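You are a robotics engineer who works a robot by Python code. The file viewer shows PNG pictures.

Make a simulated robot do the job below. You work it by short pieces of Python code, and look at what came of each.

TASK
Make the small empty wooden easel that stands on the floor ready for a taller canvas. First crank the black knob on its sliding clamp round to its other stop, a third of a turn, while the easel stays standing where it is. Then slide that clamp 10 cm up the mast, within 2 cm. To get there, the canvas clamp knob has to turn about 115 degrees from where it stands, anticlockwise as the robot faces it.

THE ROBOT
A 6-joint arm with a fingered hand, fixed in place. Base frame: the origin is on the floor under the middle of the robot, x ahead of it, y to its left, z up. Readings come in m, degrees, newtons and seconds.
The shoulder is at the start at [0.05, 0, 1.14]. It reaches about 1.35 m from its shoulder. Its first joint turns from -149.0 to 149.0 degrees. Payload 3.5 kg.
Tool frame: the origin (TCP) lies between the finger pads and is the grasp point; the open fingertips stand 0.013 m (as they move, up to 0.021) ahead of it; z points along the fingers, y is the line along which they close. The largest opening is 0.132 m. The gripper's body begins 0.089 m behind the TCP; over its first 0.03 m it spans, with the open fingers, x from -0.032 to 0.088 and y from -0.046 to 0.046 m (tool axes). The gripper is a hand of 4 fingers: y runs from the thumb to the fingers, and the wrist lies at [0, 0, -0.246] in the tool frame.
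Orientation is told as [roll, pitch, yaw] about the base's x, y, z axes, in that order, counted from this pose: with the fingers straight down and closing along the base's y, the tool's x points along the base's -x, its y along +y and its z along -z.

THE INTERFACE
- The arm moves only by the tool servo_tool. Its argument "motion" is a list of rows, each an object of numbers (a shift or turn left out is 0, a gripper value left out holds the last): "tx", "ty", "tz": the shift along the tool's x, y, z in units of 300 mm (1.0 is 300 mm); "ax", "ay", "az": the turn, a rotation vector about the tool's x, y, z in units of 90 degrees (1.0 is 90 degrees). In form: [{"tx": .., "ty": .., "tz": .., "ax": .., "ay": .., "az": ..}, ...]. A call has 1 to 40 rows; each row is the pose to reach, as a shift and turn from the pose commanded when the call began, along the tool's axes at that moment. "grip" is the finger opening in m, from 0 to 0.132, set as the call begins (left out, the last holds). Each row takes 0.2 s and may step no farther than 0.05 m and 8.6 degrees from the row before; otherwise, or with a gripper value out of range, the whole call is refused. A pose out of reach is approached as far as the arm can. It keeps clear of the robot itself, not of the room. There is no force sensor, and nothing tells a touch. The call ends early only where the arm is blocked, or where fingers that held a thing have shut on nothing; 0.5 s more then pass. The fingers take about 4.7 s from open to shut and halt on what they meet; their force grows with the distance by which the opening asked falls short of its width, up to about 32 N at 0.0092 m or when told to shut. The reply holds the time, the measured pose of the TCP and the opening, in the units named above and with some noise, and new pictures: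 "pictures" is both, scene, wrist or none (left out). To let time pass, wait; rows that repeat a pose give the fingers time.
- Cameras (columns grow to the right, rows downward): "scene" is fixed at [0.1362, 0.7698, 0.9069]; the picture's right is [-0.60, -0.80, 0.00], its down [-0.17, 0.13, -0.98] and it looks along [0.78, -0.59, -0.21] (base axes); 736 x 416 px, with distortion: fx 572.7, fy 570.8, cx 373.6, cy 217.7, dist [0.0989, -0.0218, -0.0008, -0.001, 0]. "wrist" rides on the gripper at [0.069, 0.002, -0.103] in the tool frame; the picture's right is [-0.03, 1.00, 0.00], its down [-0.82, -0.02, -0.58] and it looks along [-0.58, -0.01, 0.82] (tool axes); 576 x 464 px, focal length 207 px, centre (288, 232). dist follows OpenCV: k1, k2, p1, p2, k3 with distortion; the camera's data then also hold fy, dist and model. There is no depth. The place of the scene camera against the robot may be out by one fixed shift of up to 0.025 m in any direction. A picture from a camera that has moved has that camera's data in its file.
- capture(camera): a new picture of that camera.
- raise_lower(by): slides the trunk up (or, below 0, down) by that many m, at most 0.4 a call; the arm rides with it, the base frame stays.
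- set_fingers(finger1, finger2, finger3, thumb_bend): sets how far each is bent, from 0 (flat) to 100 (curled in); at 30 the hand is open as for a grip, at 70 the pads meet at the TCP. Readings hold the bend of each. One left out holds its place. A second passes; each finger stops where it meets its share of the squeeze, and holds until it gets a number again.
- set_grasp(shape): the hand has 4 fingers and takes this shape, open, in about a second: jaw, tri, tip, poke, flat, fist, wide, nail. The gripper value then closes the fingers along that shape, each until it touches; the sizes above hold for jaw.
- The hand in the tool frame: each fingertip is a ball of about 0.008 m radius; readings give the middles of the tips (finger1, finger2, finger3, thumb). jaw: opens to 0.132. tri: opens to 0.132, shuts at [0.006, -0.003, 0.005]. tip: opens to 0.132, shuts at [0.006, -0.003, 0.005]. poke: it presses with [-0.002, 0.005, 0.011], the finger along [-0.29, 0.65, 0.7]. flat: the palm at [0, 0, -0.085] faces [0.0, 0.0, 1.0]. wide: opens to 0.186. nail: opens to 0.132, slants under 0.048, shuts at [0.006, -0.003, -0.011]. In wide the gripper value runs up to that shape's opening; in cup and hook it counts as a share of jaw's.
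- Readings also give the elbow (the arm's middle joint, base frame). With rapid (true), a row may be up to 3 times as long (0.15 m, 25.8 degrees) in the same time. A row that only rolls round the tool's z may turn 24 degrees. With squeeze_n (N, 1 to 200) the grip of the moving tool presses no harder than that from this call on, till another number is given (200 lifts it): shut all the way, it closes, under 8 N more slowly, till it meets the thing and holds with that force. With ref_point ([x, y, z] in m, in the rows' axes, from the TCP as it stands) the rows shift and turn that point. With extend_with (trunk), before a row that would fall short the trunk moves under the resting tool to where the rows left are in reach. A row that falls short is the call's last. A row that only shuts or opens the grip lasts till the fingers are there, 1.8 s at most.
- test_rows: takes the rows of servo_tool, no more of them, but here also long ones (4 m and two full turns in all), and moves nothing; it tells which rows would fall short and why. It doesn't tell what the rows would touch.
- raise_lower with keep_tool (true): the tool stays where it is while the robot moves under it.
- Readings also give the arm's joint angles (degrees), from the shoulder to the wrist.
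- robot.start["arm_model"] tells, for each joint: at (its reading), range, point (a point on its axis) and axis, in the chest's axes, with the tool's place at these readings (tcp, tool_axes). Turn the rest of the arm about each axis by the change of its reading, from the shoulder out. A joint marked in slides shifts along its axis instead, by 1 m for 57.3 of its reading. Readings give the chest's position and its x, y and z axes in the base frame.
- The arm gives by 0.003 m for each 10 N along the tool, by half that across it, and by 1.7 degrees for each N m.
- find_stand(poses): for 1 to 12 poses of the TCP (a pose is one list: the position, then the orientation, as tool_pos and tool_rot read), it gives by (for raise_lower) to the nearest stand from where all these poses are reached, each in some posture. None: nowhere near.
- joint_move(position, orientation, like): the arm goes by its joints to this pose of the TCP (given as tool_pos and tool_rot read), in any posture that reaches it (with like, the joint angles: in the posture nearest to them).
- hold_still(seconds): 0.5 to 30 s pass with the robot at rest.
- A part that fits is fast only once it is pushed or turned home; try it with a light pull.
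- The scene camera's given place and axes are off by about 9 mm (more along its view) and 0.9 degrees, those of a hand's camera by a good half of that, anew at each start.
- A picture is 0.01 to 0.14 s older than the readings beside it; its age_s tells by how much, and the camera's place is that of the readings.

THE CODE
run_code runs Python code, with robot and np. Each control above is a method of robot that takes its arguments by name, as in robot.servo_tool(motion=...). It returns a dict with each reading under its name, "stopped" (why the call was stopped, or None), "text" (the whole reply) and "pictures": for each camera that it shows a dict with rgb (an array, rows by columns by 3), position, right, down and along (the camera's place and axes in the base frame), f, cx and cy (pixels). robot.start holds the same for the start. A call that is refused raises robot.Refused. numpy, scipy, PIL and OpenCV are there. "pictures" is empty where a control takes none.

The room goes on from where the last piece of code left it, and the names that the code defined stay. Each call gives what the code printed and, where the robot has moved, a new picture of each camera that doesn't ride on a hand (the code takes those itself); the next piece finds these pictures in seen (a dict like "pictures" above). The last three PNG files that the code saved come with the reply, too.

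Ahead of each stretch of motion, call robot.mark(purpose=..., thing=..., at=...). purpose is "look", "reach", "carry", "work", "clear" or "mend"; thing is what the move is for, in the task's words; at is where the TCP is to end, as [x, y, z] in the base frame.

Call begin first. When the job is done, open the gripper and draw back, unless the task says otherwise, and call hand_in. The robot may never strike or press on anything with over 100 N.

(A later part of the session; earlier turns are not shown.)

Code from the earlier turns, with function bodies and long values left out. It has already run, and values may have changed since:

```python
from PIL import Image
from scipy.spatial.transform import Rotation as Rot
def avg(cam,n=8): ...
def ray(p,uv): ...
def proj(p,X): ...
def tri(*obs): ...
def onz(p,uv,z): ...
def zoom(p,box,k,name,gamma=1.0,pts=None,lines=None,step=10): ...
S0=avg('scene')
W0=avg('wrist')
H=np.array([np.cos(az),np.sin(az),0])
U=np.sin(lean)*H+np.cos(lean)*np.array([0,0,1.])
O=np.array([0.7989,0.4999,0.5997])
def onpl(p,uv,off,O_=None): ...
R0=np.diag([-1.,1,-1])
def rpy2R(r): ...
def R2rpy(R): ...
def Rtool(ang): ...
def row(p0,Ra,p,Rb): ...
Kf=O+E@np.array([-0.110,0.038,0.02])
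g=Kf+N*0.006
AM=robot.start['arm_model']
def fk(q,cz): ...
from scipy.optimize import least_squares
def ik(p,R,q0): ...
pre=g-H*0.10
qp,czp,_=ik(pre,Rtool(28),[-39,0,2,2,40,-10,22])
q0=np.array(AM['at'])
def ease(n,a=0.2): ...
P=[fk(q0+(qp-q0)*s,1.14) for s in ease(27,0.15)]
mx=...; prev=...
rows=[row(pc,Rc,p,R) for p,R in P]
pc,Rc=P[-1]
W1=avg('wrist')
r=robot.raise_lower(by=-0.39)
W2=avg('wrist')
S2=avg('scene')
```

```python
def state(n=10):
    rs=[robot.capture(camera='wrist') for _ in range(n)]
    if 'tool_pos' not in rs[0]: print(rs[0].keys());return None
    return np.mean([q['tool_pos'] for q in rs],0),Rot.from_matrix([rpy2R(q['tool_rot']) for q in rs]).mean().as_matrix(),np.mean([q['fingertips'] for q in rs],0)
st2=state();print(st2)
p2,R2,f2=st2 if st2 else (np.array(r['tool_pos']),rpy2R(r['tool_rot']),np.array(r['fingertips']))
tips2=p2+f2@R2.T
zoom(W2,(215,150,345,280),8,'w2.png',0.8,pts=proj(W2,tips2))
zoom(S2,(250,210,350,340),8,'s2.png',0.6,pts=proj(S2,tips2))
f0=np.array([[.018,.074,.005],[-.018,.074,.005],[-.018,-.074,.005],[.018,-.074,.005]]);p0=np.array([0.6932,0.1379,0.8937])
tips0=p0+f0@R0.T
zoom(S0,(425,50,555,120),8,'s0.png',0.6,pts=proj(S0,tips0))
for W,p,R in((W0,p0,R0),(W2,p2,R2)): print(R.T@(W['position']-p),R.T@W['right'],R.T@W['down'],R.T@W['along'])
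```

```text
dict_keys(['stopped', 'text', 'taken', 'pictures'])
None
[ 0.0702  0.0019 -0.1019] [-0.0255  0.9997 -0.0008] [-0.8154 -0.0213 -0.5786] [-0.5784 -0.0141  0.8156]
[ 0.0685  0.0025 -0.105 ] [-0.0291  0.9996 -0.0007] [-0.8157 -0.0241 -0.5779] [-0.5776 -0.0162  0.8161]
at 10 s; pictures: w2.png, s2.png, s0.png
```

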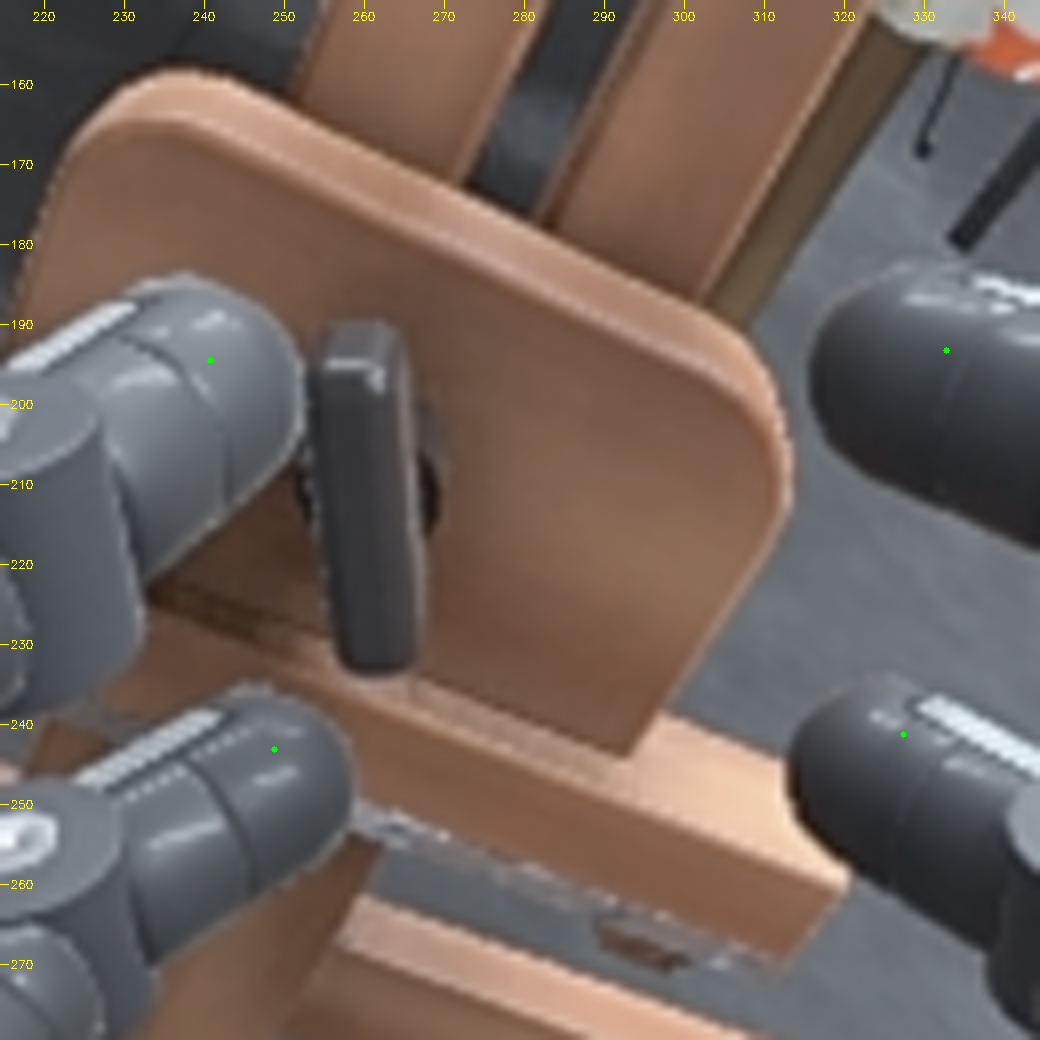

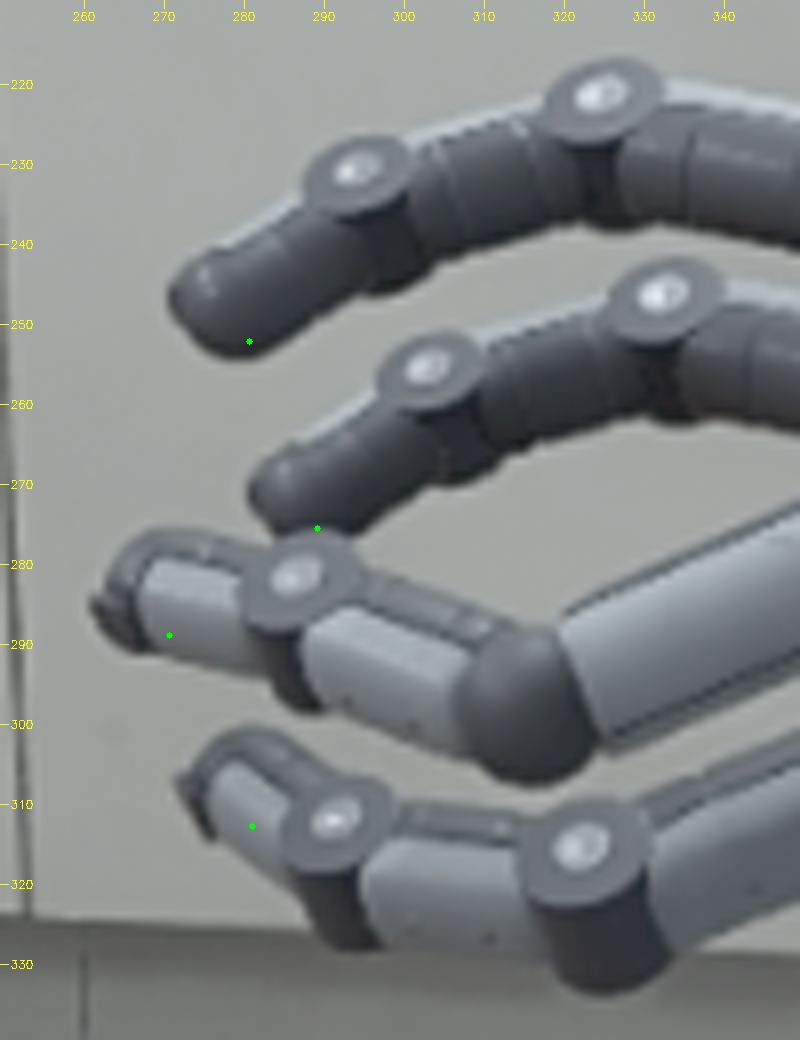

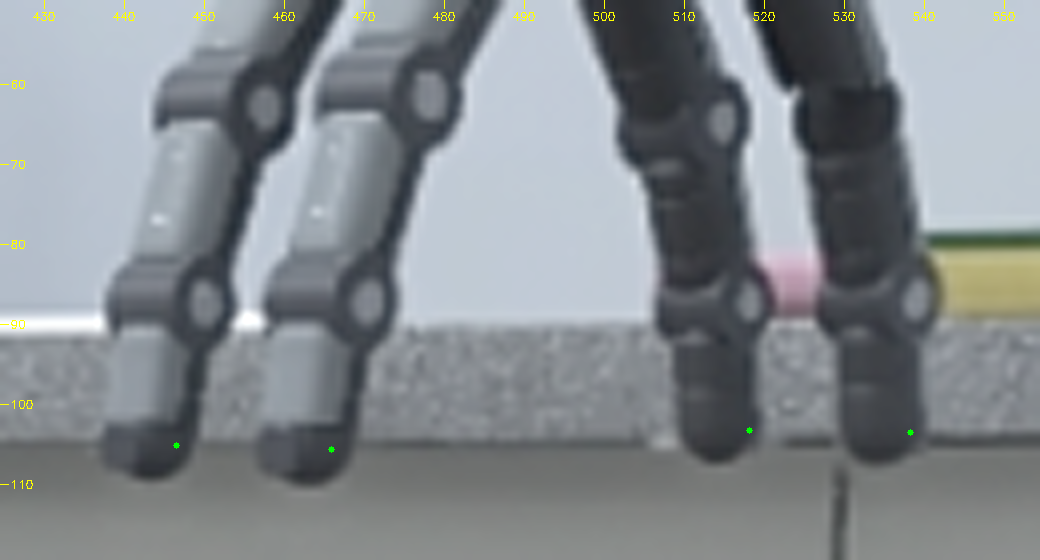

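```python
def multi(items,name):
    ims=[]
    for p,box,k in items:
        zoom(p,box,k,'/tmp/_t.png',0.7);ims.append(np.array(Image.open('/tmp/_t.png')))
    h=max(i.shape[0] for i in ims)
    Image.fromarray(np.hstack([np.pad(i,((0,h-i.shape[0]),(0,4),(0,0))) for i in ims])).save(name)
multi([(W0,(130,178,200,275),8),(W0,(372,175,442,272),8)],'a.png')
multi([(W2,(320,0,410,70),8),(W2,(322,275,372,325),8)],'b.png')
multi([(W2,(130,180,200,240),8),(W1,(205,300,285,365),8)],'c.png')
```

```text
at 10 s; pictures: b.png, _t.png, c.png
```

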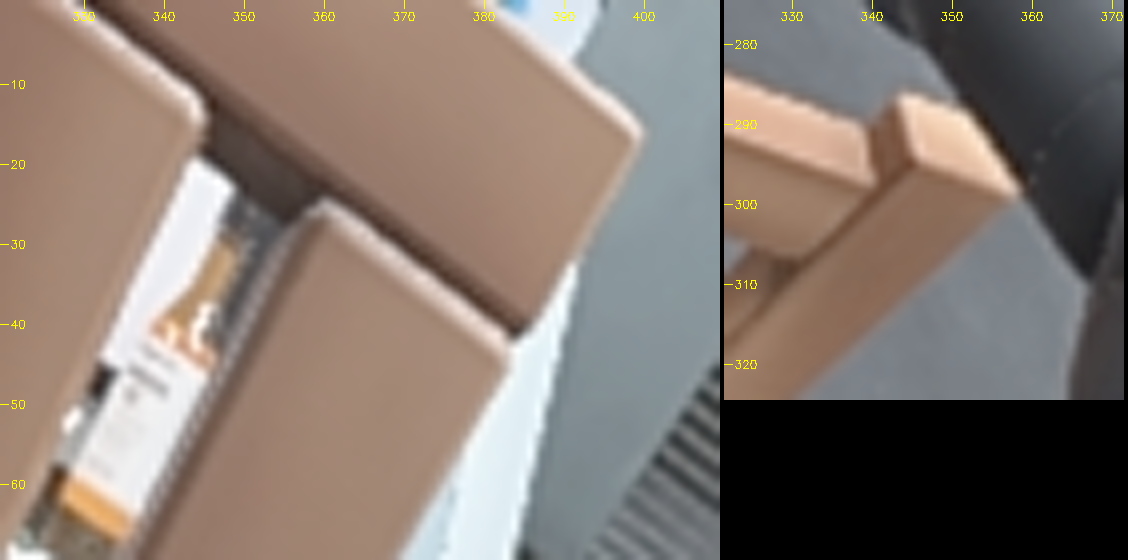

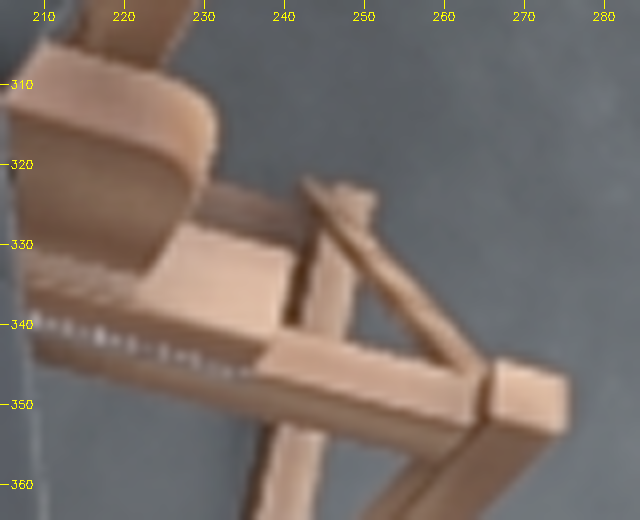

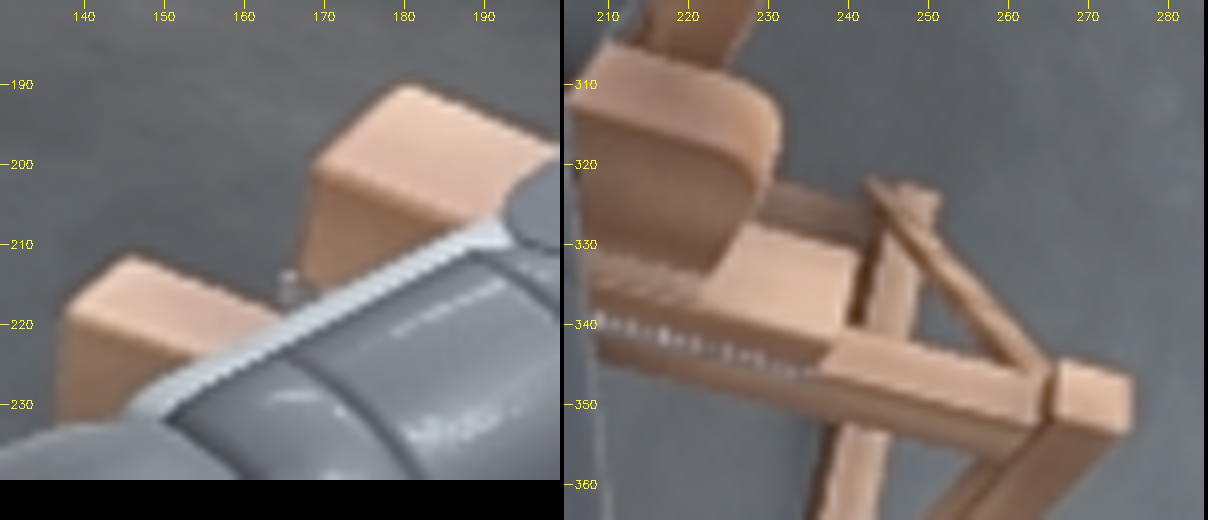

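View /workdir/runs/start0/a.png

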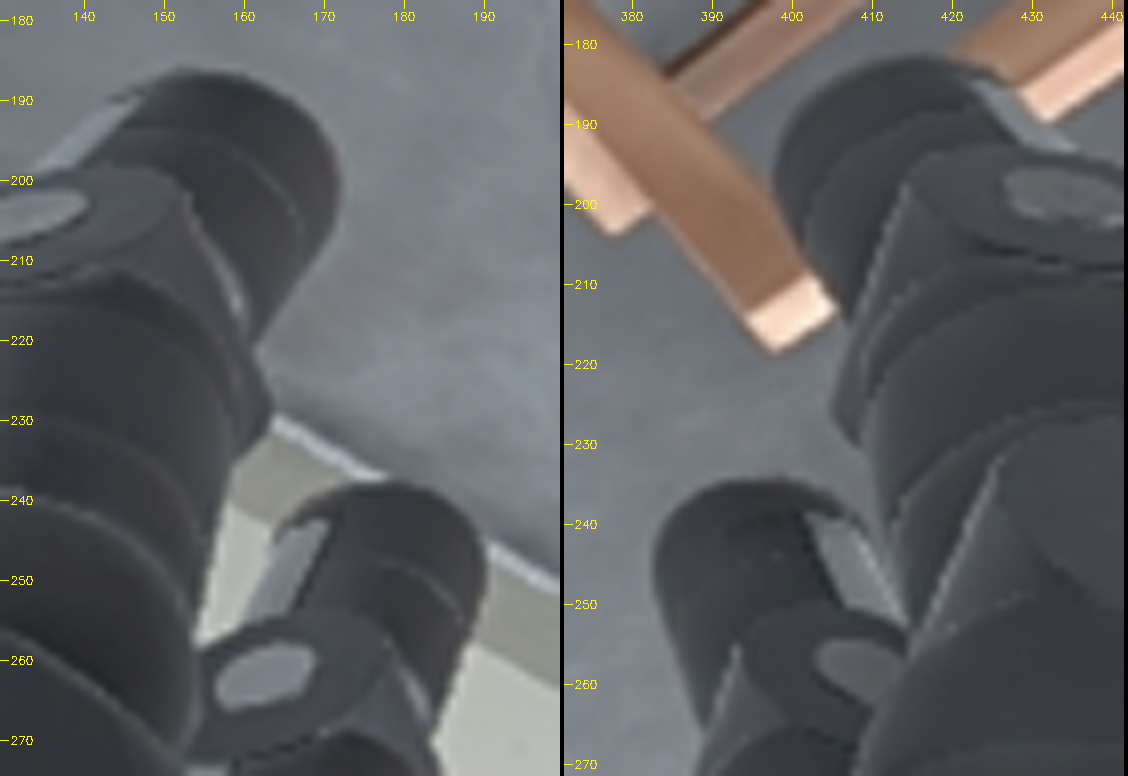

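```python
cam_t=np.array([0.069,0.002,-0.103]);cam_R=Rot.from_matrix(np.array([[-0.027,0.9996,-0.0008],[-0.8155,-0.0227,-0.578],[-0.578,-0.015,0.8158]]).T).as_matrix()
views={'W0':(p0,R0),'W1':(pc.copy(),Rc.copy()),'W2':(pc-[0,0,0.39],Rc.copy())}
def ftips(h): return np.array([[.018,h,.005],[-.018,h,.005],[-.018,-h,.005],[.018,-h,.005]])
sil=[(0.074,3,[(172.2,200),(157,186.5),(167.5,190.7)]),(0.074,2,[(190.5,249),(178,237.3),(187,240.8)]),(0.074,0,[(397.7,196),(415,181.4),(402.5,186)]),(0.074,1,[(382.4,246),(396,234.2),(386.3,237.7)]),
(0.0262,3,[(252.8,199),(239,184.2),(248.8,188.7),(248,209)]),(0.0262,0,[(315.6,197),(320,186.5),(320.5,207.3)]),(0.0262,2,[(259,248.5),(255.3,240),(254.5,257)]),(0.0262,1,[(312.8,246.5),(316.5,238),(317,255.3)])]
stips=[('W0',0.074,[(463,104.3),(443.3,103.8),(514,102),(534,102.2)]),('W2',0.0262,[(279.3,247.2),(288.3,270.5),(270.5,283),(281.3,307.5)])]
init=dict(x=0.733,y=0.59,z=0.637,az=45.6,lean=8.1,bw=.11,hb=.038,db=.015,tb=.02,pw=.06,ph=.035,mw=.033,sw=.006,mt=.22,mr=.2,md=-.02,qx=.17,qx2=.15,qy=-.09,qz=-.02,kf=.035,kl=.025,kw=.006,ka=30,kd=.02,rt=.008)
def kpt(d,l,w,z):
    a=np.radians(d['ka']);return np.array([-np.sin(a)*l+np.cos(a)*w,np.cos(a)*l+np.sin(a)*w,z])
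PT=[(lambda d:(d['bw'],-d['hb'],d['db']),{'S':(229.8,335),'W0':(467.5,185.5),'W2':(320.7,260),'W1':(239,341)}),
(lambda d:(-d['bw'],-d['hb'],d['db']),{'W2':(168.7,200.3)}),
(lambda d:(d['pw'],-d['hb'],0),{'W0':(495,172),'W2':(293,244.3),'W1':(222.7,334)}),
(lambda d:(-d['pw'],-d['hb'],0),{'S':(157,404.5)}),
(lambda d:(d['mw'],d['mt'],d['md']),{'S':(129.7,146),'W2':(400,16)}),
(lambda d:(-d['mw'],d['mt'],d['md']),{'S':(87.5,152.5)}),
(lambda d:(d['mw'],d['mr'],d['md']),{'S':(133.2,164.5),'W2':(383.5,43.5)}),
(lambda d:(-d['sw'],d['mr'],d['md']),{'S':(110,169.5),'W2':(345.5,13.5)}),
(lambda d:(d['sw'],d['mr'],d['md']),{'W2':(360,25)}),
(lambda d:(d['qx'],d['qy'],d['qz']),{'S':(253,345.7),'W2':(358.5,298.7),'W1':(275.3,353.5)}),
(lambda d:(d['qx2'],d['qy'],d['qz']),{'S':(247,355),'W2':(346,294.5),'W1':(266,351.7)}),
(lambda d:(-d['qx'],d['qy'],d['qz']),{'W2':(137.5,218.3)}),
(lambda d:(-d['qx2'],d['qy'],d['qz']),{'W0':(569.5,93.5)})]
ex,ey,ez=np.eye(3)
LN=[(lambda d:((d['mw'],0,d['md']),ey),{'S':[(165.7,303)],'W2':[(303,184),(317,156),(371,66)],'W0':[(387,114),(463,150)]}),
(lambda d:((-d['mw'],0,d['md']),ey),{'S':[(131,326)],'W0':[(404,96.5),(521,133)]}),
(lambda d:((0,-d['hb'],d['db']),ex),{'S':[(156,415)],'W0':[(575,114)]}),
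(lambda d:((0,d['ph'],0),ex),{'S':[(168,315)],'W0':[(560,174)],'W2':[(250,171.3),(290,190.5)],'W1':[(215,315.5)]}),
(lambda d:((-d['qx'],0,d['qz']),ey),{'W0':[(433,67),(575,78.5)]})]
# knob outline points (rounded box, r=3mm)
KS={'S':[(200,329),(205,337.5),(209,344.5),(186,322.6),(201,358.3),(191,354),(177,327),(211.3,354),(195,322.3)],
'W0':[(548,140),(568,139.2),(540,153.8),(570,153.3),(532,148),(533.8,142.5)],
'W2':[(253,197),(255.3,222),(265.8,197),(267.8,223),(259,189.4),(261.5,233.9)]}
def knob_sd(d,o,v,ka=None,rr=0.003):
    a=np.radians(d['ka'] if ka is None else ka);M=np.array([[-np.sin(a),np.cos(a),0],[np.cos(a),np.sin(a),0],[0,0,1]])
    c=np.array([0,0,d['kf']-d['kd']/2]);o=M@(o-c);v=M@v;t0=-o@v
    X=o+np.outer(t0+np.linspace(-.04,.04,801),v);q=np.abs(X)-(np.array([d['kl'],d['kw'],d['kd']/2])-rr)
    return (np.linalg.norm(np.maximum(q,0),axis=1)+np.minimum(q.max(1),0)).min()-rr
def wcam(p,R,x):
    Rm=R@cam_R@Rot.from_rotvec(x[3:6]).as_matrix()
    return dict(position=p+R@(cam_t+x[:3]),right=Rm[:,0],down=Rm[:,1],along=Rm[:,2],f=207.3,cx=287.5,cy=231.5)
def unpack(x):
    C={}
    for i,(k,(p,R)) in enumerate(views.items()):
        e=x[12+6*i:18+6*i];C[k]=wcam(p+e[:3],R@Rot.from_rotvec(e[3:]).as_matrix(),x)
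    Rs=np.stack([S0['right'],S0['down'],S0['along']],1)@Rot.from_rotvec(x[9:12]).as_matrix()
    C['S']={**S0,'position':S0['position']+x[6:9],'right':Rs[:,0],'down':Rs[:,1],'along':Rs[:,2]}
    d=dict(zip(init,x[12+6*len(views):]))
    a,l=np.radians([d['az'],d['lean']]);r_=np.array([np.sin(a),-np.cos(a),0]);h=np.array([np.cos(a),np.sin(a),0]);u=np.sin(l)*h+np.cos(l)*ez
    return C,d,np.array([d['x'],d['y'],d['z']]),np.stack([r_,u,np.cross(r_,u)],1)
def res(x,verbose=False):
    C,d,Oe,Ee=unpack(x);out=[x[:3]/0.003,x[3:6]/0.006,x[6:9]/0.008,x[9:12]/0.01]
    for i in range(len(views)): out+=[x[12+6*i:15+6*i]/0.0006,x[15+6*i:18+6*i]/0.002]
    c0=wcam(np.zeros(3),np.eye(3),x)
    for h,i,pts in sil:
        out.append([(np.linalg.norm(np.cross(ftips(h)[i]-c0['position'],ray(c0,uv)[1]))-d['rt'])/0.0005 for uv in pts])
    for k,h,pts in stips:
        p,R=views[k];out.append((proj(C['S'],p+ftips(h)@R.T)-pts).ravel()/0.8)
    for f,ob in PT:
        for k,uv in ob.items(): out.append((proj(C[k],Oe+Ee@f(d))[0]-uv)/0.8)
    for f,ob in LN:
        a,v=f(d);a=Oe+Ee@a;v=Ee@v
        for k,pts in ob.items():
            n=np.cross(a-C[k]['position'],v);n/=np.linalg.norm(n);out.append([n@ray(C[k],uv)[1]*C[k]['f']/0.8 for uv in pts])
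    for k,pts in KS.items():
        o=(C[k]['position']-Oe)@Ee
        out.append([knob_sd(d,o,ray(C[k],uv)[1]@Ee)/np.linalg.norm(o)*C[k]['f']/0.5 for uv in pts])
    if verbose:
        for o in out: print(np.round(o,1),end=' ')
    return np.concatenate(out)
def solve():
    x0=np.r_[np.zeros(12+6*len(views)),list(init.values())]
    s=least_squares(res,x0,loss='soft_l1',x_scale='jac',diff_step=None);res(s.x,True)
    sd=np.sqrt(np.diag(np.linalg.pinv(s.jac.T@s.jac)));n=12+6*len(views)
    print();print(s.x[:12]);print({k:(round(float(v),4),round(float(e),4)) for k,v,e in zip(init,s.x[n:],sd[n:])});return s.x
X=solve();C,D,Oe,Ee=unpack(X);print('knob front',Oe+Ee[:,2]*D['kf'],Kf)
```

```text
[ 0.5  0.5 -0.3] [ 1.3 -0.  -0.7] [-0.9  0.4 -0. ] [-0.2  0.2  0. ] [-0.1 -0.1  0.3] [-0.6  1.  -0.2] [-0.3 -0.4 -0.1] [ 0.2 -2.7  0.1] [ 0.2  0.3 -0.4] [0.3 0.3 0.5] [-0.2  0.3  0.6] [ 0.6 -0.5  0. ] [ 0.3 -0.5  0.3] [ 1.1 -1.7 -0.6] [ 0.   0.8  0.7 -0.7] [ 0.1  0.5 -0.6] [-0.1 -1.2  0.3] [ 0.  -0.5  0.2] [-0.9 -0.2 -0.2 -0.1  0.4 -0.2  0.1 -0.1] [  0.2   0.4   0.6   0.6  12.6  30.3 -13.6 -30. ] [-0.  -1.2] [-0.5 -0.6] [-0.4  0.3] [1.4 0.8] [ 0.7 -0. ] [-1.8 -0.8] [-1.6  0.5] [ 1.4 -0.4] [-0.2 -0.4] [-0.5 -0.2] [-0.5 -0.2] [0.5 0.1] [ 0.6 -0.1] [ 0.4 -0.3] [0.1 0.2] [-0.3  0.2] [-0.  -0.1] [-0.3  1.1] [-40.4 -14.4] [-38.   2.] [-1.1  0. ] [-42.7 -15.6] [-37.4   1.7] [-3.3 -0.4] [ 19.3 -14.4] [0.3] [-0.2 -2.3  0.2] [-0.1  0.6] [0.7] [-1.2  0. ] [0.6] [-0.] [-0.] [-0.6] [-0.1  0.1] [1.] [3.4 5.8] [ 0.6  0.  -0.6 -0.1 -0.6  0.7 -0.6 -1.8 -0. ] [ 2.   1.2 -0.7  0.1 -3.9  0.5] [ 2.   4.3  0.1 -2.6  2.  -3.3] 
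[ 0.0014  0.0014 -0.0008  0.0078 -0.0001 -0.0043 -0.0073  0.0033 -0.
 -0.0024  0.0024  0.0002]
{'x': (0.7285, 0.0014), 'y': (0.5867, 0.0012), 'z': (0.6355, 0.0013), 'az': (45.1734, 0.3545), 'lean': (8.124, 0.3313), 'bw': (0.1065, 0.0011), 'hb': (0.0387, 0.0011), 'db': (0.0096, 0.0012), 'tb': (27.5986, 0.0), 'pw': (0.0595, 0.0015), 'ph': (0.0348, 0.001), 'mw': (0.0357, 0.0005), 'sw': (0.008, 0.0005), 'mt': (0.216, 0.0015), 'mr': (0.1957, 0.0014), 'md': (-0.0253, 0.0017), 'qx': (0.1344, 0.0051), 'qx2': (0.1093, 0.007), 'qy': (-0.0705, 0.0035), 'qz': (0.0246, 0.0027), 'kf': (0.0302, 0.0013), 'kl': (0.0274, 0.0008), 'kw': (0.0055, 0.0007), 'ka': (30.1031, 1.6679), 'kd': (0.0206, 0.0011), 'rt': (0.008, 0.0002)}
knob front [0.7074 0.5655 0.6398] [0.7102 0.5665 0.6401]
at 10 s; pictures: none, as the robot has not moved
```

```python
stips[1]=('W2',0.0262,[(279.3,247.2),(288.3,270.5),(281.3,307.5),(270.5,283)])
PT=PT[:11];LN=LN[:4];init.pop('tb')
X=solve();C,D,Oe,Ee=unpack(X);print('knob front',Oe+Ee[:,2]*D['kf'],Kf)
def klines(d,Oe,Ee):
    L=[]
    for z in (d['kf'],d['kf']-d['kd']):
        c=[Oe+Ee@kpt(d,l*d['kl'],w*d['kw'],z) for l,w in((1,1),(1,-1),(-1,-1),(-1,1))]
        L+=[(c[i],c[(i+1)%4]) for i in range(4)]
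    c=[Oe+Ee@v for v in((d['pw'],-d['hb'],0),(d['pw'],d['ph'],0),(-d['pw'],d['ph'],0),(-d['pw'],-d['hb'],0))]
    L+=[(c[i],c[(i+1)%4]) for i in range(4)];L.append((Oe+Ee@(d['bw'],-d['hb'],d['db']),Oe+Ee@(-d['bw'],-d['hb'],d['db'])));L.append((Oe,Oe+Ee[:,2]*d['kf']))
    return L
L=klines(D,Oe,Ee)
zoom({**C['W2'],'rgb':W2['rgb']},(215,150,330,270),8,'w2.png',0.7,lines=L)
zoom({**C['S'],'rgb':S0['rgb']},(130,285,250,410),8,'s2.png',0.6,lines=L)
zoom({**C['W0'],'rgb':W0['rgb']},(460,100,576,200),8,'w0.png',0.6,lines=L)
```

```text
[ 0.6  0.4 -0.3] [ 1.   0.1 -1.3] [-0.7  0.4 -0.6] [0.4 0.4 0.3] [ 0.1  0.1 -0. ] [-0.2  0.3  0.2] [-0.  -0.4 -0. ] [ 0.  -0.6 -0.5] [-0.2 -0.1  0.1] [ 0.3  0.1 -0.1] [-0.2 -0.1  0.3] [ 0.8 -1.  -0.2] [0.2 0.2 0.7] [ 0.7 -1.2 -0.6] [ 0.   0.7  0.6 -0.6] [ 0.1  0.8 -0.7] [ 0.2 -1.2  0.6] [-0.2 -0.6 -0.1] [-0.8 -0.4 -0.1 -0.1  0.4  0.1  0.1 -0. ] [ 0.5  0.1  0.9  0.6 -0.5 -0.5  0.2  0.2] [ 0.2 -0.5] [ 0.9 -1.1] [-1.2 -0.3] [-0.1  1.4] [-1.  -1.9] [-0.6 -1.1] [-1.8  0. ] [0.1 0.3] [-0.5  0.6] [-0.3  0. ] [-0.5 -0.1] [ 0.1 -0.2] [0.9 0.2] [ 0.3 -0.1] [0.1 0.3] [-0.7 -0.4] [-0.6 -0.5] [0.4 0.1] [-0.5  0.5] [0.2 0.2] [-0.5 -0.8] [-0.7 -0. ] [ 0.8 -0.3] [0.2] [ 0.5 -1.7  0.3] [0.9 1.3] [1.] [-0.1  0.9] [0.5] [0.5] [-0.5] [-0.4] [0.2 0.3] [0.1] [ 0.3 -0.  -0.4 -0.2 -0.1 -0.3  0.3  0.1 -0.4] [ 1.6  1.  -0.5 -0.  -2.3 -0.1] [ 1.1  2.6 -0.1 -1.7  1.7 -1.9] 
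[ 0.0017  0.0013 -0.0008  0.0057  0.0008 -0.0076 -0.0057  0.0036 -0.0051
  0.0042  0.0035  0.0028]
{'x': (0.7268, 0.0012), 'y': (0.5867, 0.001), 'z': (0.637, 0.001), 'az': (45.2174, 0.3996), 'lean': (8.1366, 0.3156), 'bw': (0.1066, 0.0011), 'hb': (0.0389, 0.001), 'db': (0.0092, 0.0013), 'pw': (0.0604, 0.0012), 'ph': (0.0339, 0.0009), 'mw': (0.036, 0.0006), 'sw': (0.008, 0.0006), 'mt': (0.2143, 0.0013), 'mr': (0.194, 0.0012), 'md': (-0.0253, 0.0016), 'qx': (0.2465, 0.0031), 'qx2': (0.2166, 0.003), 'qy': (-0.1158, 0.0023), 'qz': (-0.0232, 0.0025), 'kf': (0.0293, 0.0011), 'kl': (0.0258, 0.0006), 'kw': (0.0059, 0.0005), 'ka': (29.1621, 1.3004), 'kd': (0.0202, 0.0008), 'rt': (0.008, 0.0002)}
knob front [0.7064 0.5661 0.6412] [0.7102 0.5665 0.6401]
at 10 s; pictures: w2.png, s2.png, w0.png
```

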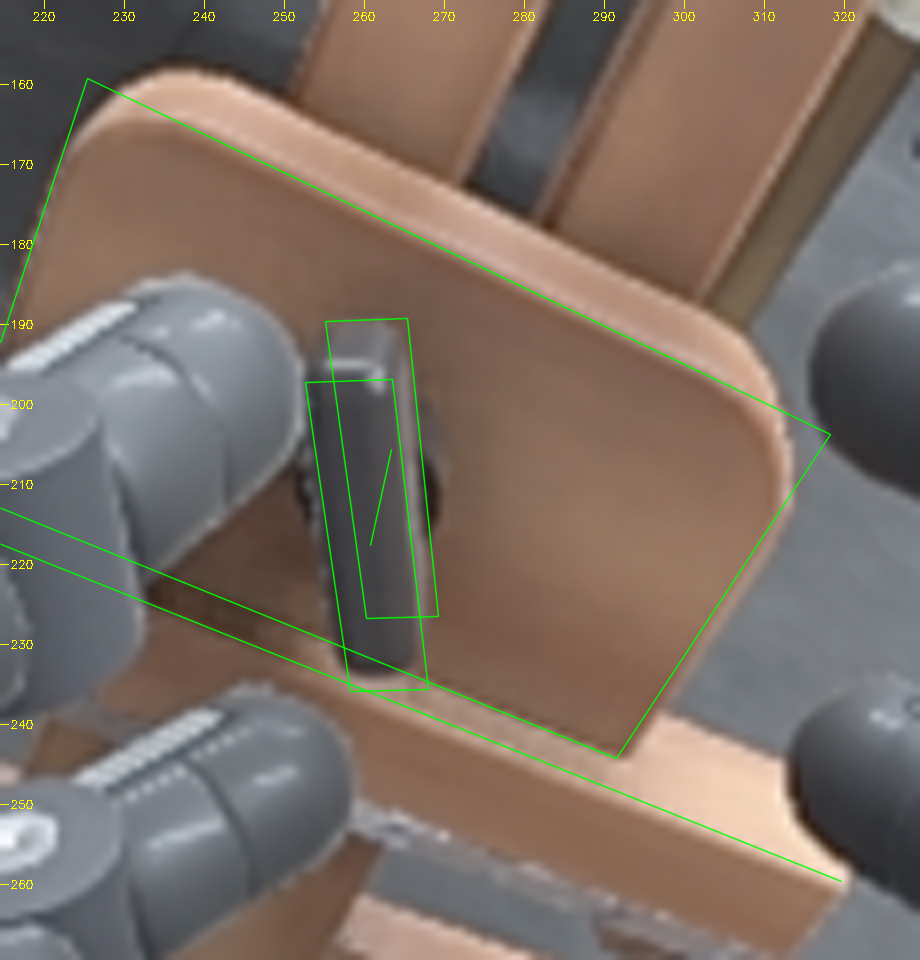

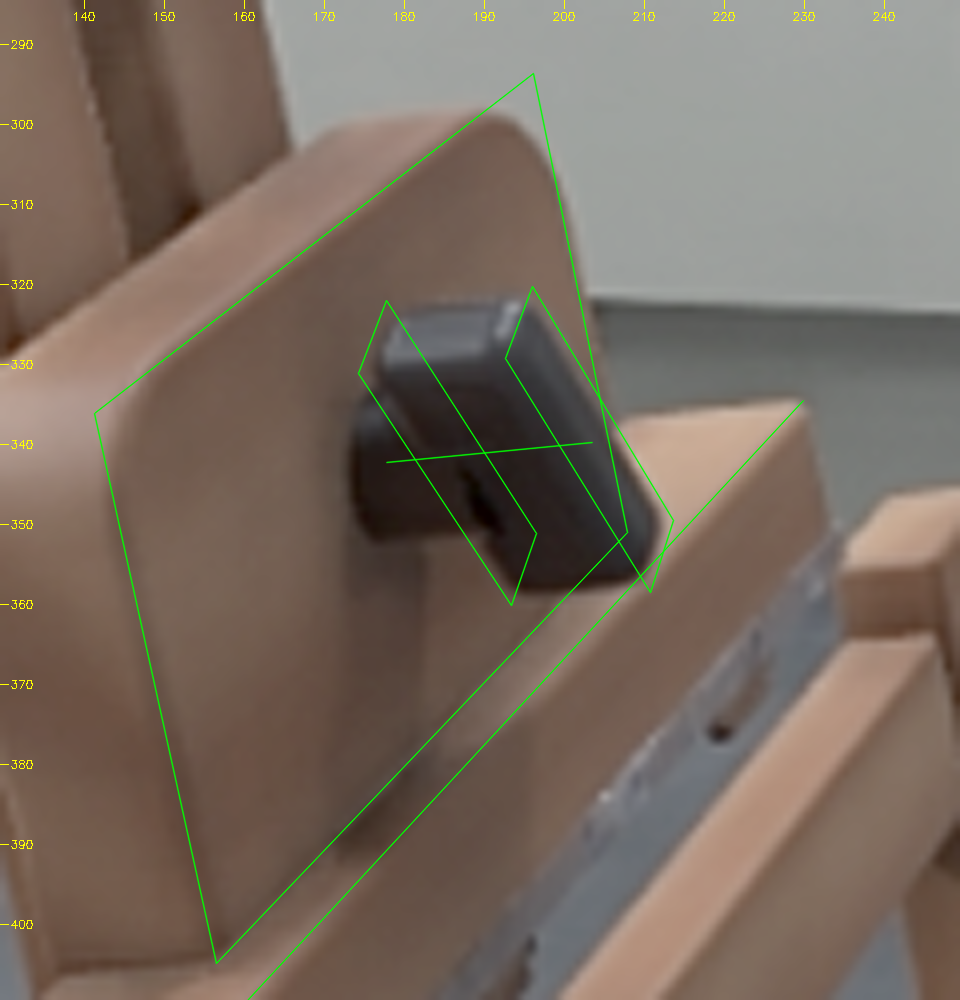

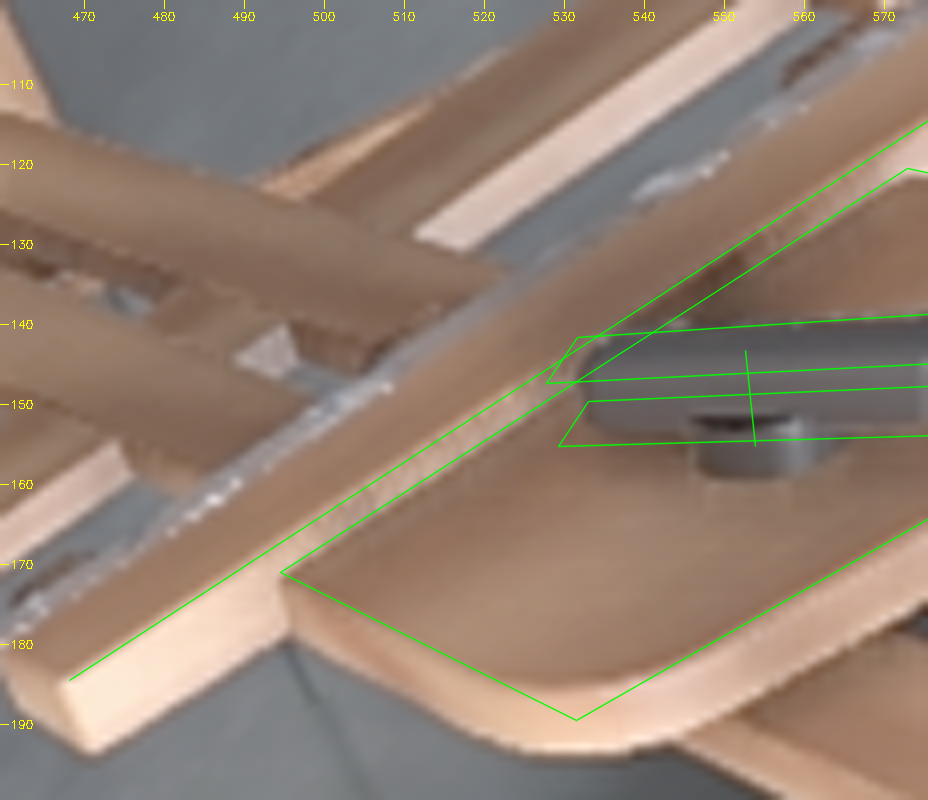

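```python
Rr,U,N=Ee[:,0],Ee[:,1],-Ee[:,2];H=np.cross(ez,Rr)
g=Oe-N*0.024
robot.mark(purpose='reach',thing='black knob on the sliding clamp',at=list(map(float,g)))
r=robot.raise_lower(by=-0.0742);print(r['text'])
cz=0.75-0.0742
pc=views['W2'][0]-[0,0,0.0742]
W3=avg('wrist');S3=avg('scene')
c3={**wcam(pc,Rc,X),'rgb':W3['rgb']}
zoom(c3,(225,80,365,220),8,'w3.png',0.7)
zoom(c3,(225,80,365,220),8,'w3l.png',0.7,lines=L)
zoom(c3,(0,0,576,464),2,'w3f.png',0.8,step=50)
```

```text
t: 11.9
tool_pos: [0.6441, 0.4988, 0.6414]
tool_rot: [73.0, 61.1, -59.4]
gripper_width: 0.0357
shape: jaw
bend: [59.0, 59.0, 59.0, 59.0]
fingertips: [[0.0172, 0.0267, 0.0047], [-0.0182, 0.0266, 0.0055], [-0.018, -0.0265, 0.0052], [0.0177, -0.0262, 0.0053]]
joint angles: [-37.5, 0.0, 1.6, 1.5, 44.8, -11.5, 16.8]
elbow: [0.3954, 0.2631, 0.6776]
trunk travel left (down, up): [-0.341, 0.629]
chest position: [0.0001, 0.0004, 0.6745]
chest axes: [[1.0, 0.0, 0.0], [0.0, 1.0, 0.0], [0.0, 0.0, 1.0]]
at 12 s; pictures: scene, w3.png, w3l.png, w3f.png
```

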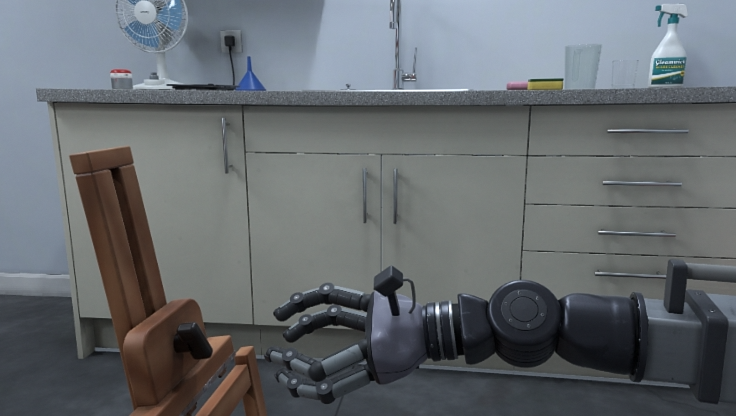

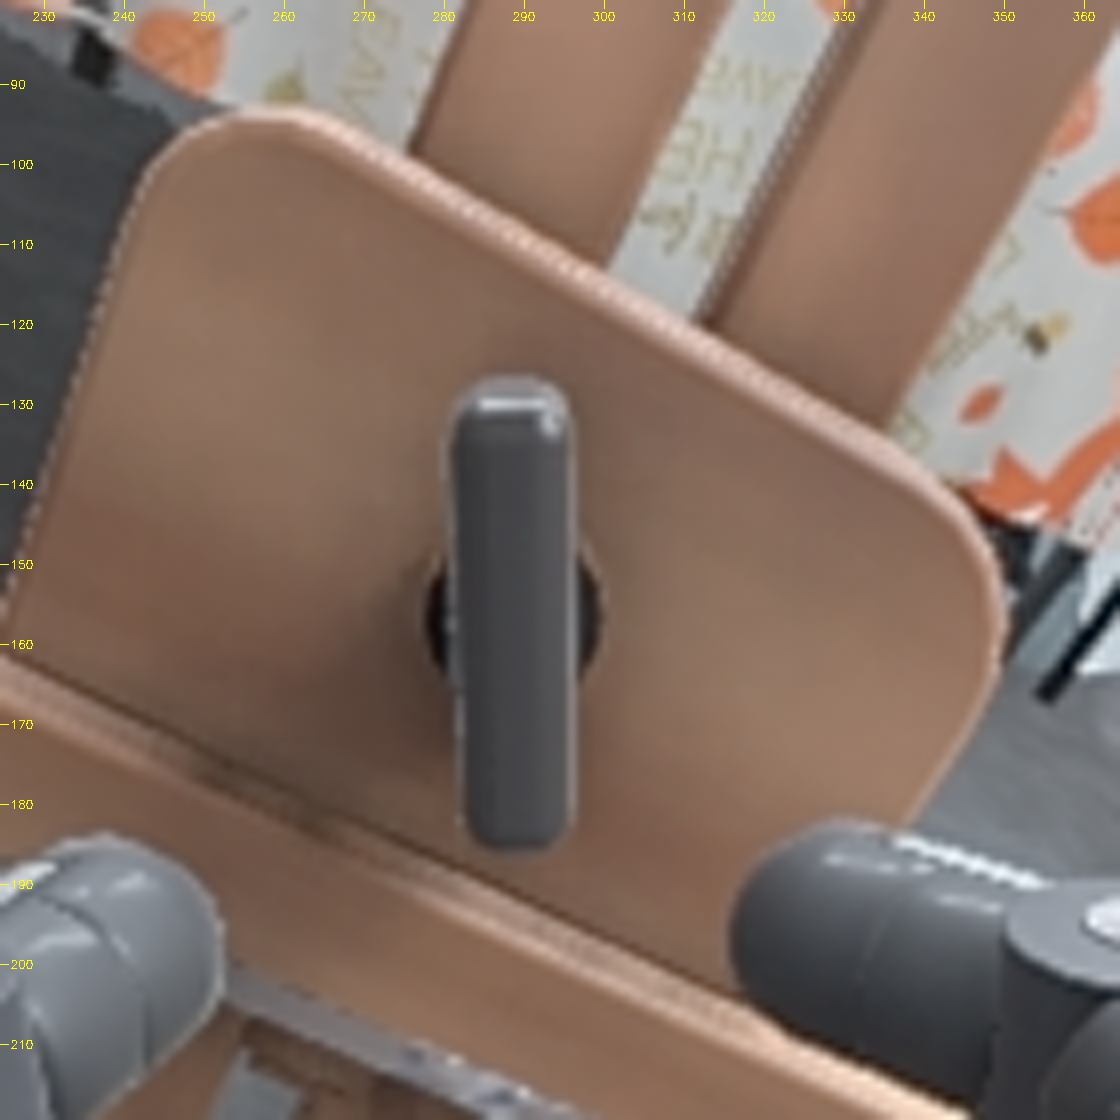

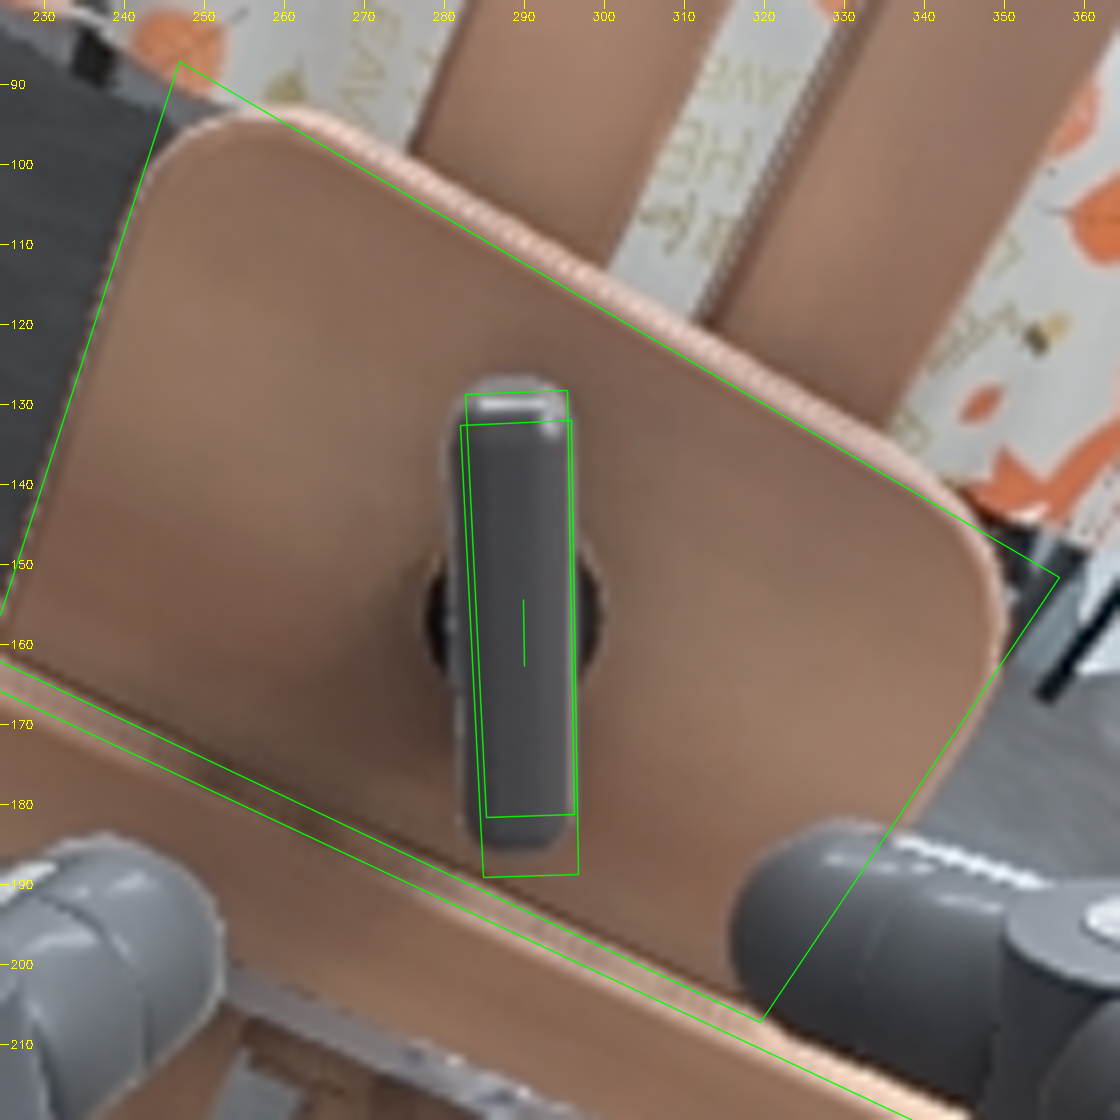

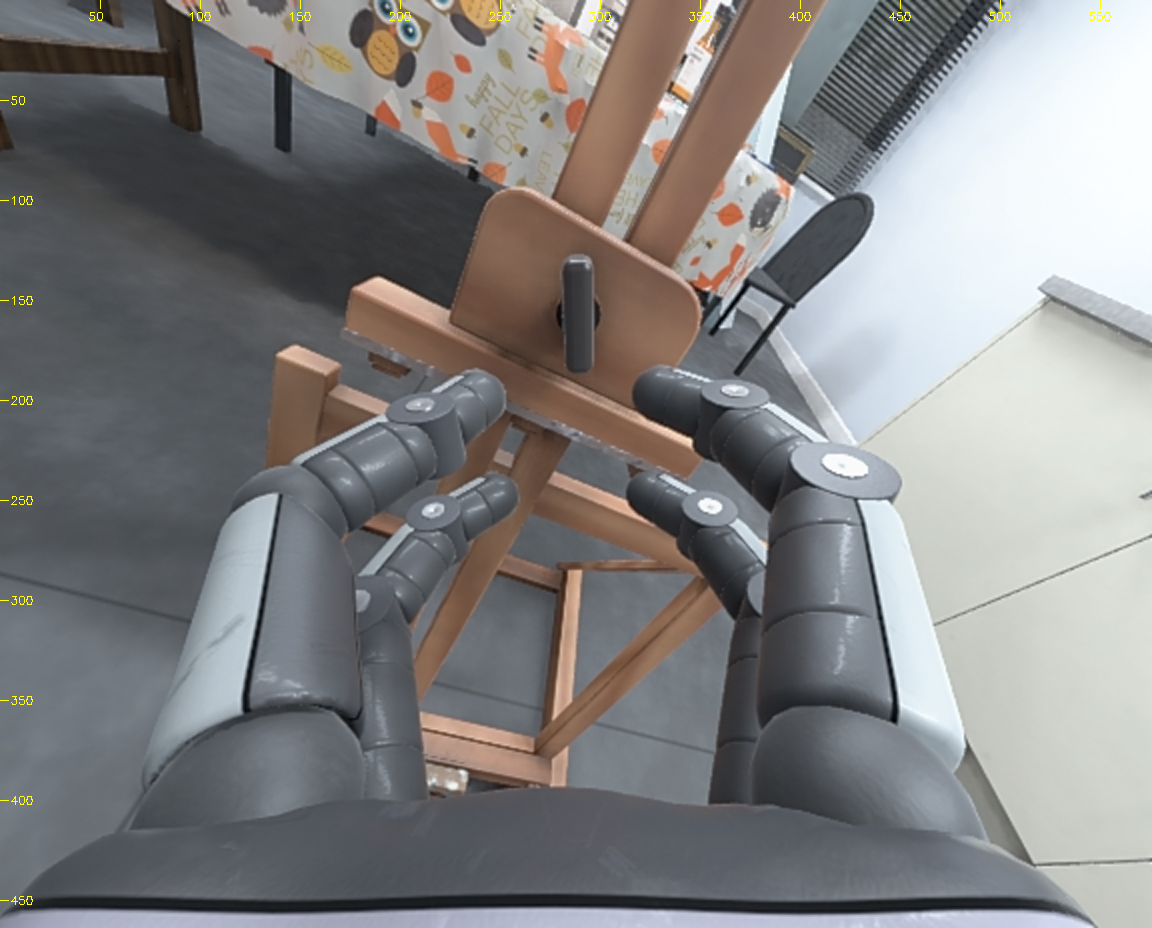

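```python
views['W3']=(pc.copy(),Rc.copy())
KS['W3']=[(280.3,136),(281.8,178),(296.2,136),(296.3,178),(288.3,126.5),(289.3,186.2)]
PT[1][1]['W3']=(174.5,143.5);PT[3][1]['W3']=(224.3,161)
LN[0][1]['W3']=[(335.5,132),(362,85)];LN[1][1]['W3']=[(276,97),(282,82)];LN[3][1]['W3']=[(270,101),(330,135.5)]
init['kx']=0.
_ksd=knob_sd
def knob_sd(d,o,v,ka=None,rr=0.004): return _ksd(d,o-np.array([d['kx'],0,0]),v,ka,rr)
X=solve();C,D,Oe,Ee=unpack(X);Ok=Oe+Ee[:,0]*D['kx'];print('knob front',Ok+Ee[:,2]*D['kf'])
Rr,U,N=Ee[:,0],Ee[:,1],-Ee[:,2];H=np.cross(ez,Rr)
g=Ok-N*(D['kf']-0.006);print(g,ik(g,Rtool(D['ka']),qp))
```

```text
[ 0.5  0.4 -0.2] [ 1.   0.2 -1.2] [-0.7  0.4 -0.8] [0.6 0.3 0.3] [-0.1 -0.1 -0.2] [ 0.2  0.3 -0.2] [ 0.1 -0.4  0. ] [-0.1 -0.4 -0.6] [-0.5  0.4  0.1] [0.1 0.3 0.4] [ 0.2 -0.1 -0.3] [-0.1 -0.2  0.1] [-0.1 -0.1  0.4] [ 0.8 -0.9  0. ] [ 0.3 -0.   0.7] [ 0.9 -1.3 -0.5] [-0.1  0.6  0.5 -0.7] [ 0.2  0.7 -0.7] [ 0.1 -1.2  0.4] [-0.2 -0.5 -0.1] [-0.7 -0.4 -0.1 -0.   0.5  0.2  0.3 -0. ] [ 0.4  0.2  0.8  0.7 -0.6 -0.3  0.   0.3] [-0.  -0.7] [ 0.4 -0.2] [-0.1 -0.4] [0.2 1.4] [-0.1 -0.2] [ 0.3 -0.5] [-0.8  0. ] [-1.  -0.4] [ 0.4 -0. ] [-0.1  0.1] [-0.3  1. ] [-1.1  0.1] [-0.4 -0. ] [ 0.5 -0.2] [0.2 0.3] [ 0.5 -0. ] [0.  0.3] [0. 0.] [ 0.1 -0.1] [0.4 0.3] [-0.1  0.2] [-0.   0.3] [-0.4 -0.5] [-0.4 -0.1] [ 0.5 -0.1] [0.3] [-0.1 -2.2  0. ] [0.6 1. ] [ 0.3 -0.4] [0.2] [-0.4  0.5] [0. 0.] [-0.4] [0.4] [-0.4] [-0.1] [0.  0.4] [0.3] [ 0.2 -0.2] [-0.2 -0.2 -0.3 -0.8 -0.6 -1.2  0.3  0.8 -0.9] [ 0.6  0.1  0.2  0.5 -0.6  0.1] [-1.2  0.1  0.4 -0.5  0.5 -0.1] [0.6 1.  0.7 0.8 0.4 0.3] 
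[ 0.0016  0.0012 -0.0006  0.0058  0.0015 -0.0069 -0.0056  0.0029 -0.006
  0.0055  0.0028  0.0035]
{'x': (0.7283, 0.0009), 'y': (0.5867, 0.0009), 'z': (0.638, 0.0008), 'az': (45.7286, 0.3137), 'lean': (8.2562, 0.2861), 'bw': (0.1065, 0.0007), 'hb': (0.04, 0.0007), 'db': (0.0104, 0.001), 'pw': (0.06, 0.0007), 'ph': (0.0325, 0.0006), 'mw': (0.0357, 0.0004), 'sw': (0.008, 0.0005), 'mt': (0.2134, 0.0011), 'mr': (0.193, 0.001), 'md': (-0.0243, 0.0013), 'qx': (0.2451, 0.0029), 'qx2': (0.215, 0.0028), 'qy': (-0.1165, 0.0022), 'qz': (-0.0203, 0.0022), 'kf': (0.0315, 0.0009), 'kl': (0.0257, 0.0004), 'kw': (0.0066, 0.0003), 'ka': (28.265, 0.7914), 'kd': (0.0207, 0.0009), 'rt': (0.008, 0.0002), 'kx': (-0.0032, 0.0005)}
knob front [0.7043 0.5666 0.6425]
[0.7084 0.5709 0.6417] (array([-39.0639,   0.    ,   4.2664,   4.2664,  38.6411, -10.592 ,
        22.6169]), np.float64(0.6770704310848393), np.float64(2.1288644916593447e-18))
at 12 s; pictures: none, as the robot has not moved
```

```python
Ue,Ne=U.copy(),N.copy()
lean=np.arcsin((cz-g[2])/0.2463);print(np.degrees(lean))
U=np.sin(lean)*H+np.cos(lean)*ez;N=np.cos(lean)*H-np.sin(lean)*ez
a0=float(D['ka'])
def go(p,R,n,a=0.3,test=False,**kw):
    global pc,Rc
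    rv=Rot.from_matrix(Rc.T@R).as_rotvec()
    rows=[row(pc,Rc,pc+(p-pc)*s,Rc@Rot.from_rotvec(rv*s).as_matrix()) for s in ease(n,a)]
    t=robot.test_rows(motion=rows)['text']
    if test or not t.startswith('every'): print(t);return None
    r=robot.servo_tool(motion=rows,**kw);pc,Rc=p.copy(),R.copy();return r
robot.mark(purpose='reach',thing='black knob on the sliding clamp',at=list(map(float,g)))
r=go(g,Rtool(a0),9);print(r['text'])
W4=avg('wrist');S4=avg('scene')
L=klines(D,Ok,Ee)
zoom({**wcam(pc,Rc,X),'rgb':W4['rgb']},(205,140,365,300),6,'w4.png',0.7,lines=L)
zoom({**C['S'],'rgb':S4['rgb']},(130,285,280,410),7,'s4.png',0.6)
```

```text
7.962043115132273
t: 13.9
tool_pos: [0.7095, 0.5696, 0.6413]
tool_rot: [73.7, 60.7, -58.7]
gripper_width: 0.0357
shape: jaw
bend: [59.0, 59.0, 59.0, 59.0]
fingertips: [[0.0172, 0.0267, 0.0047], [-0.0182, 0.0266, 0.0055], [-0.018, -0.0265, 0.0052], [0.0177, -0.0262, 0.0053]]
joint angles: [-39.0, 0.0, 4.3, 4.2, 39.3, -10.2, 22.0]
elbow: [0.4618, 0.332, 0.6754]
joints allow a turn about the tool's z of: [150.0, -190.0]
trunk travel left (down, up): [-0.341, 0.629]
chest position: [0.0001, 0.0004, 0.6745]
chest axes: [[1.0, 0.0, 0.0], [0.0, 1.0, 0.0], [0.0, 0.0, 1.0]]
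at 14 s; pictures: scene, w4.png, s4.png
```

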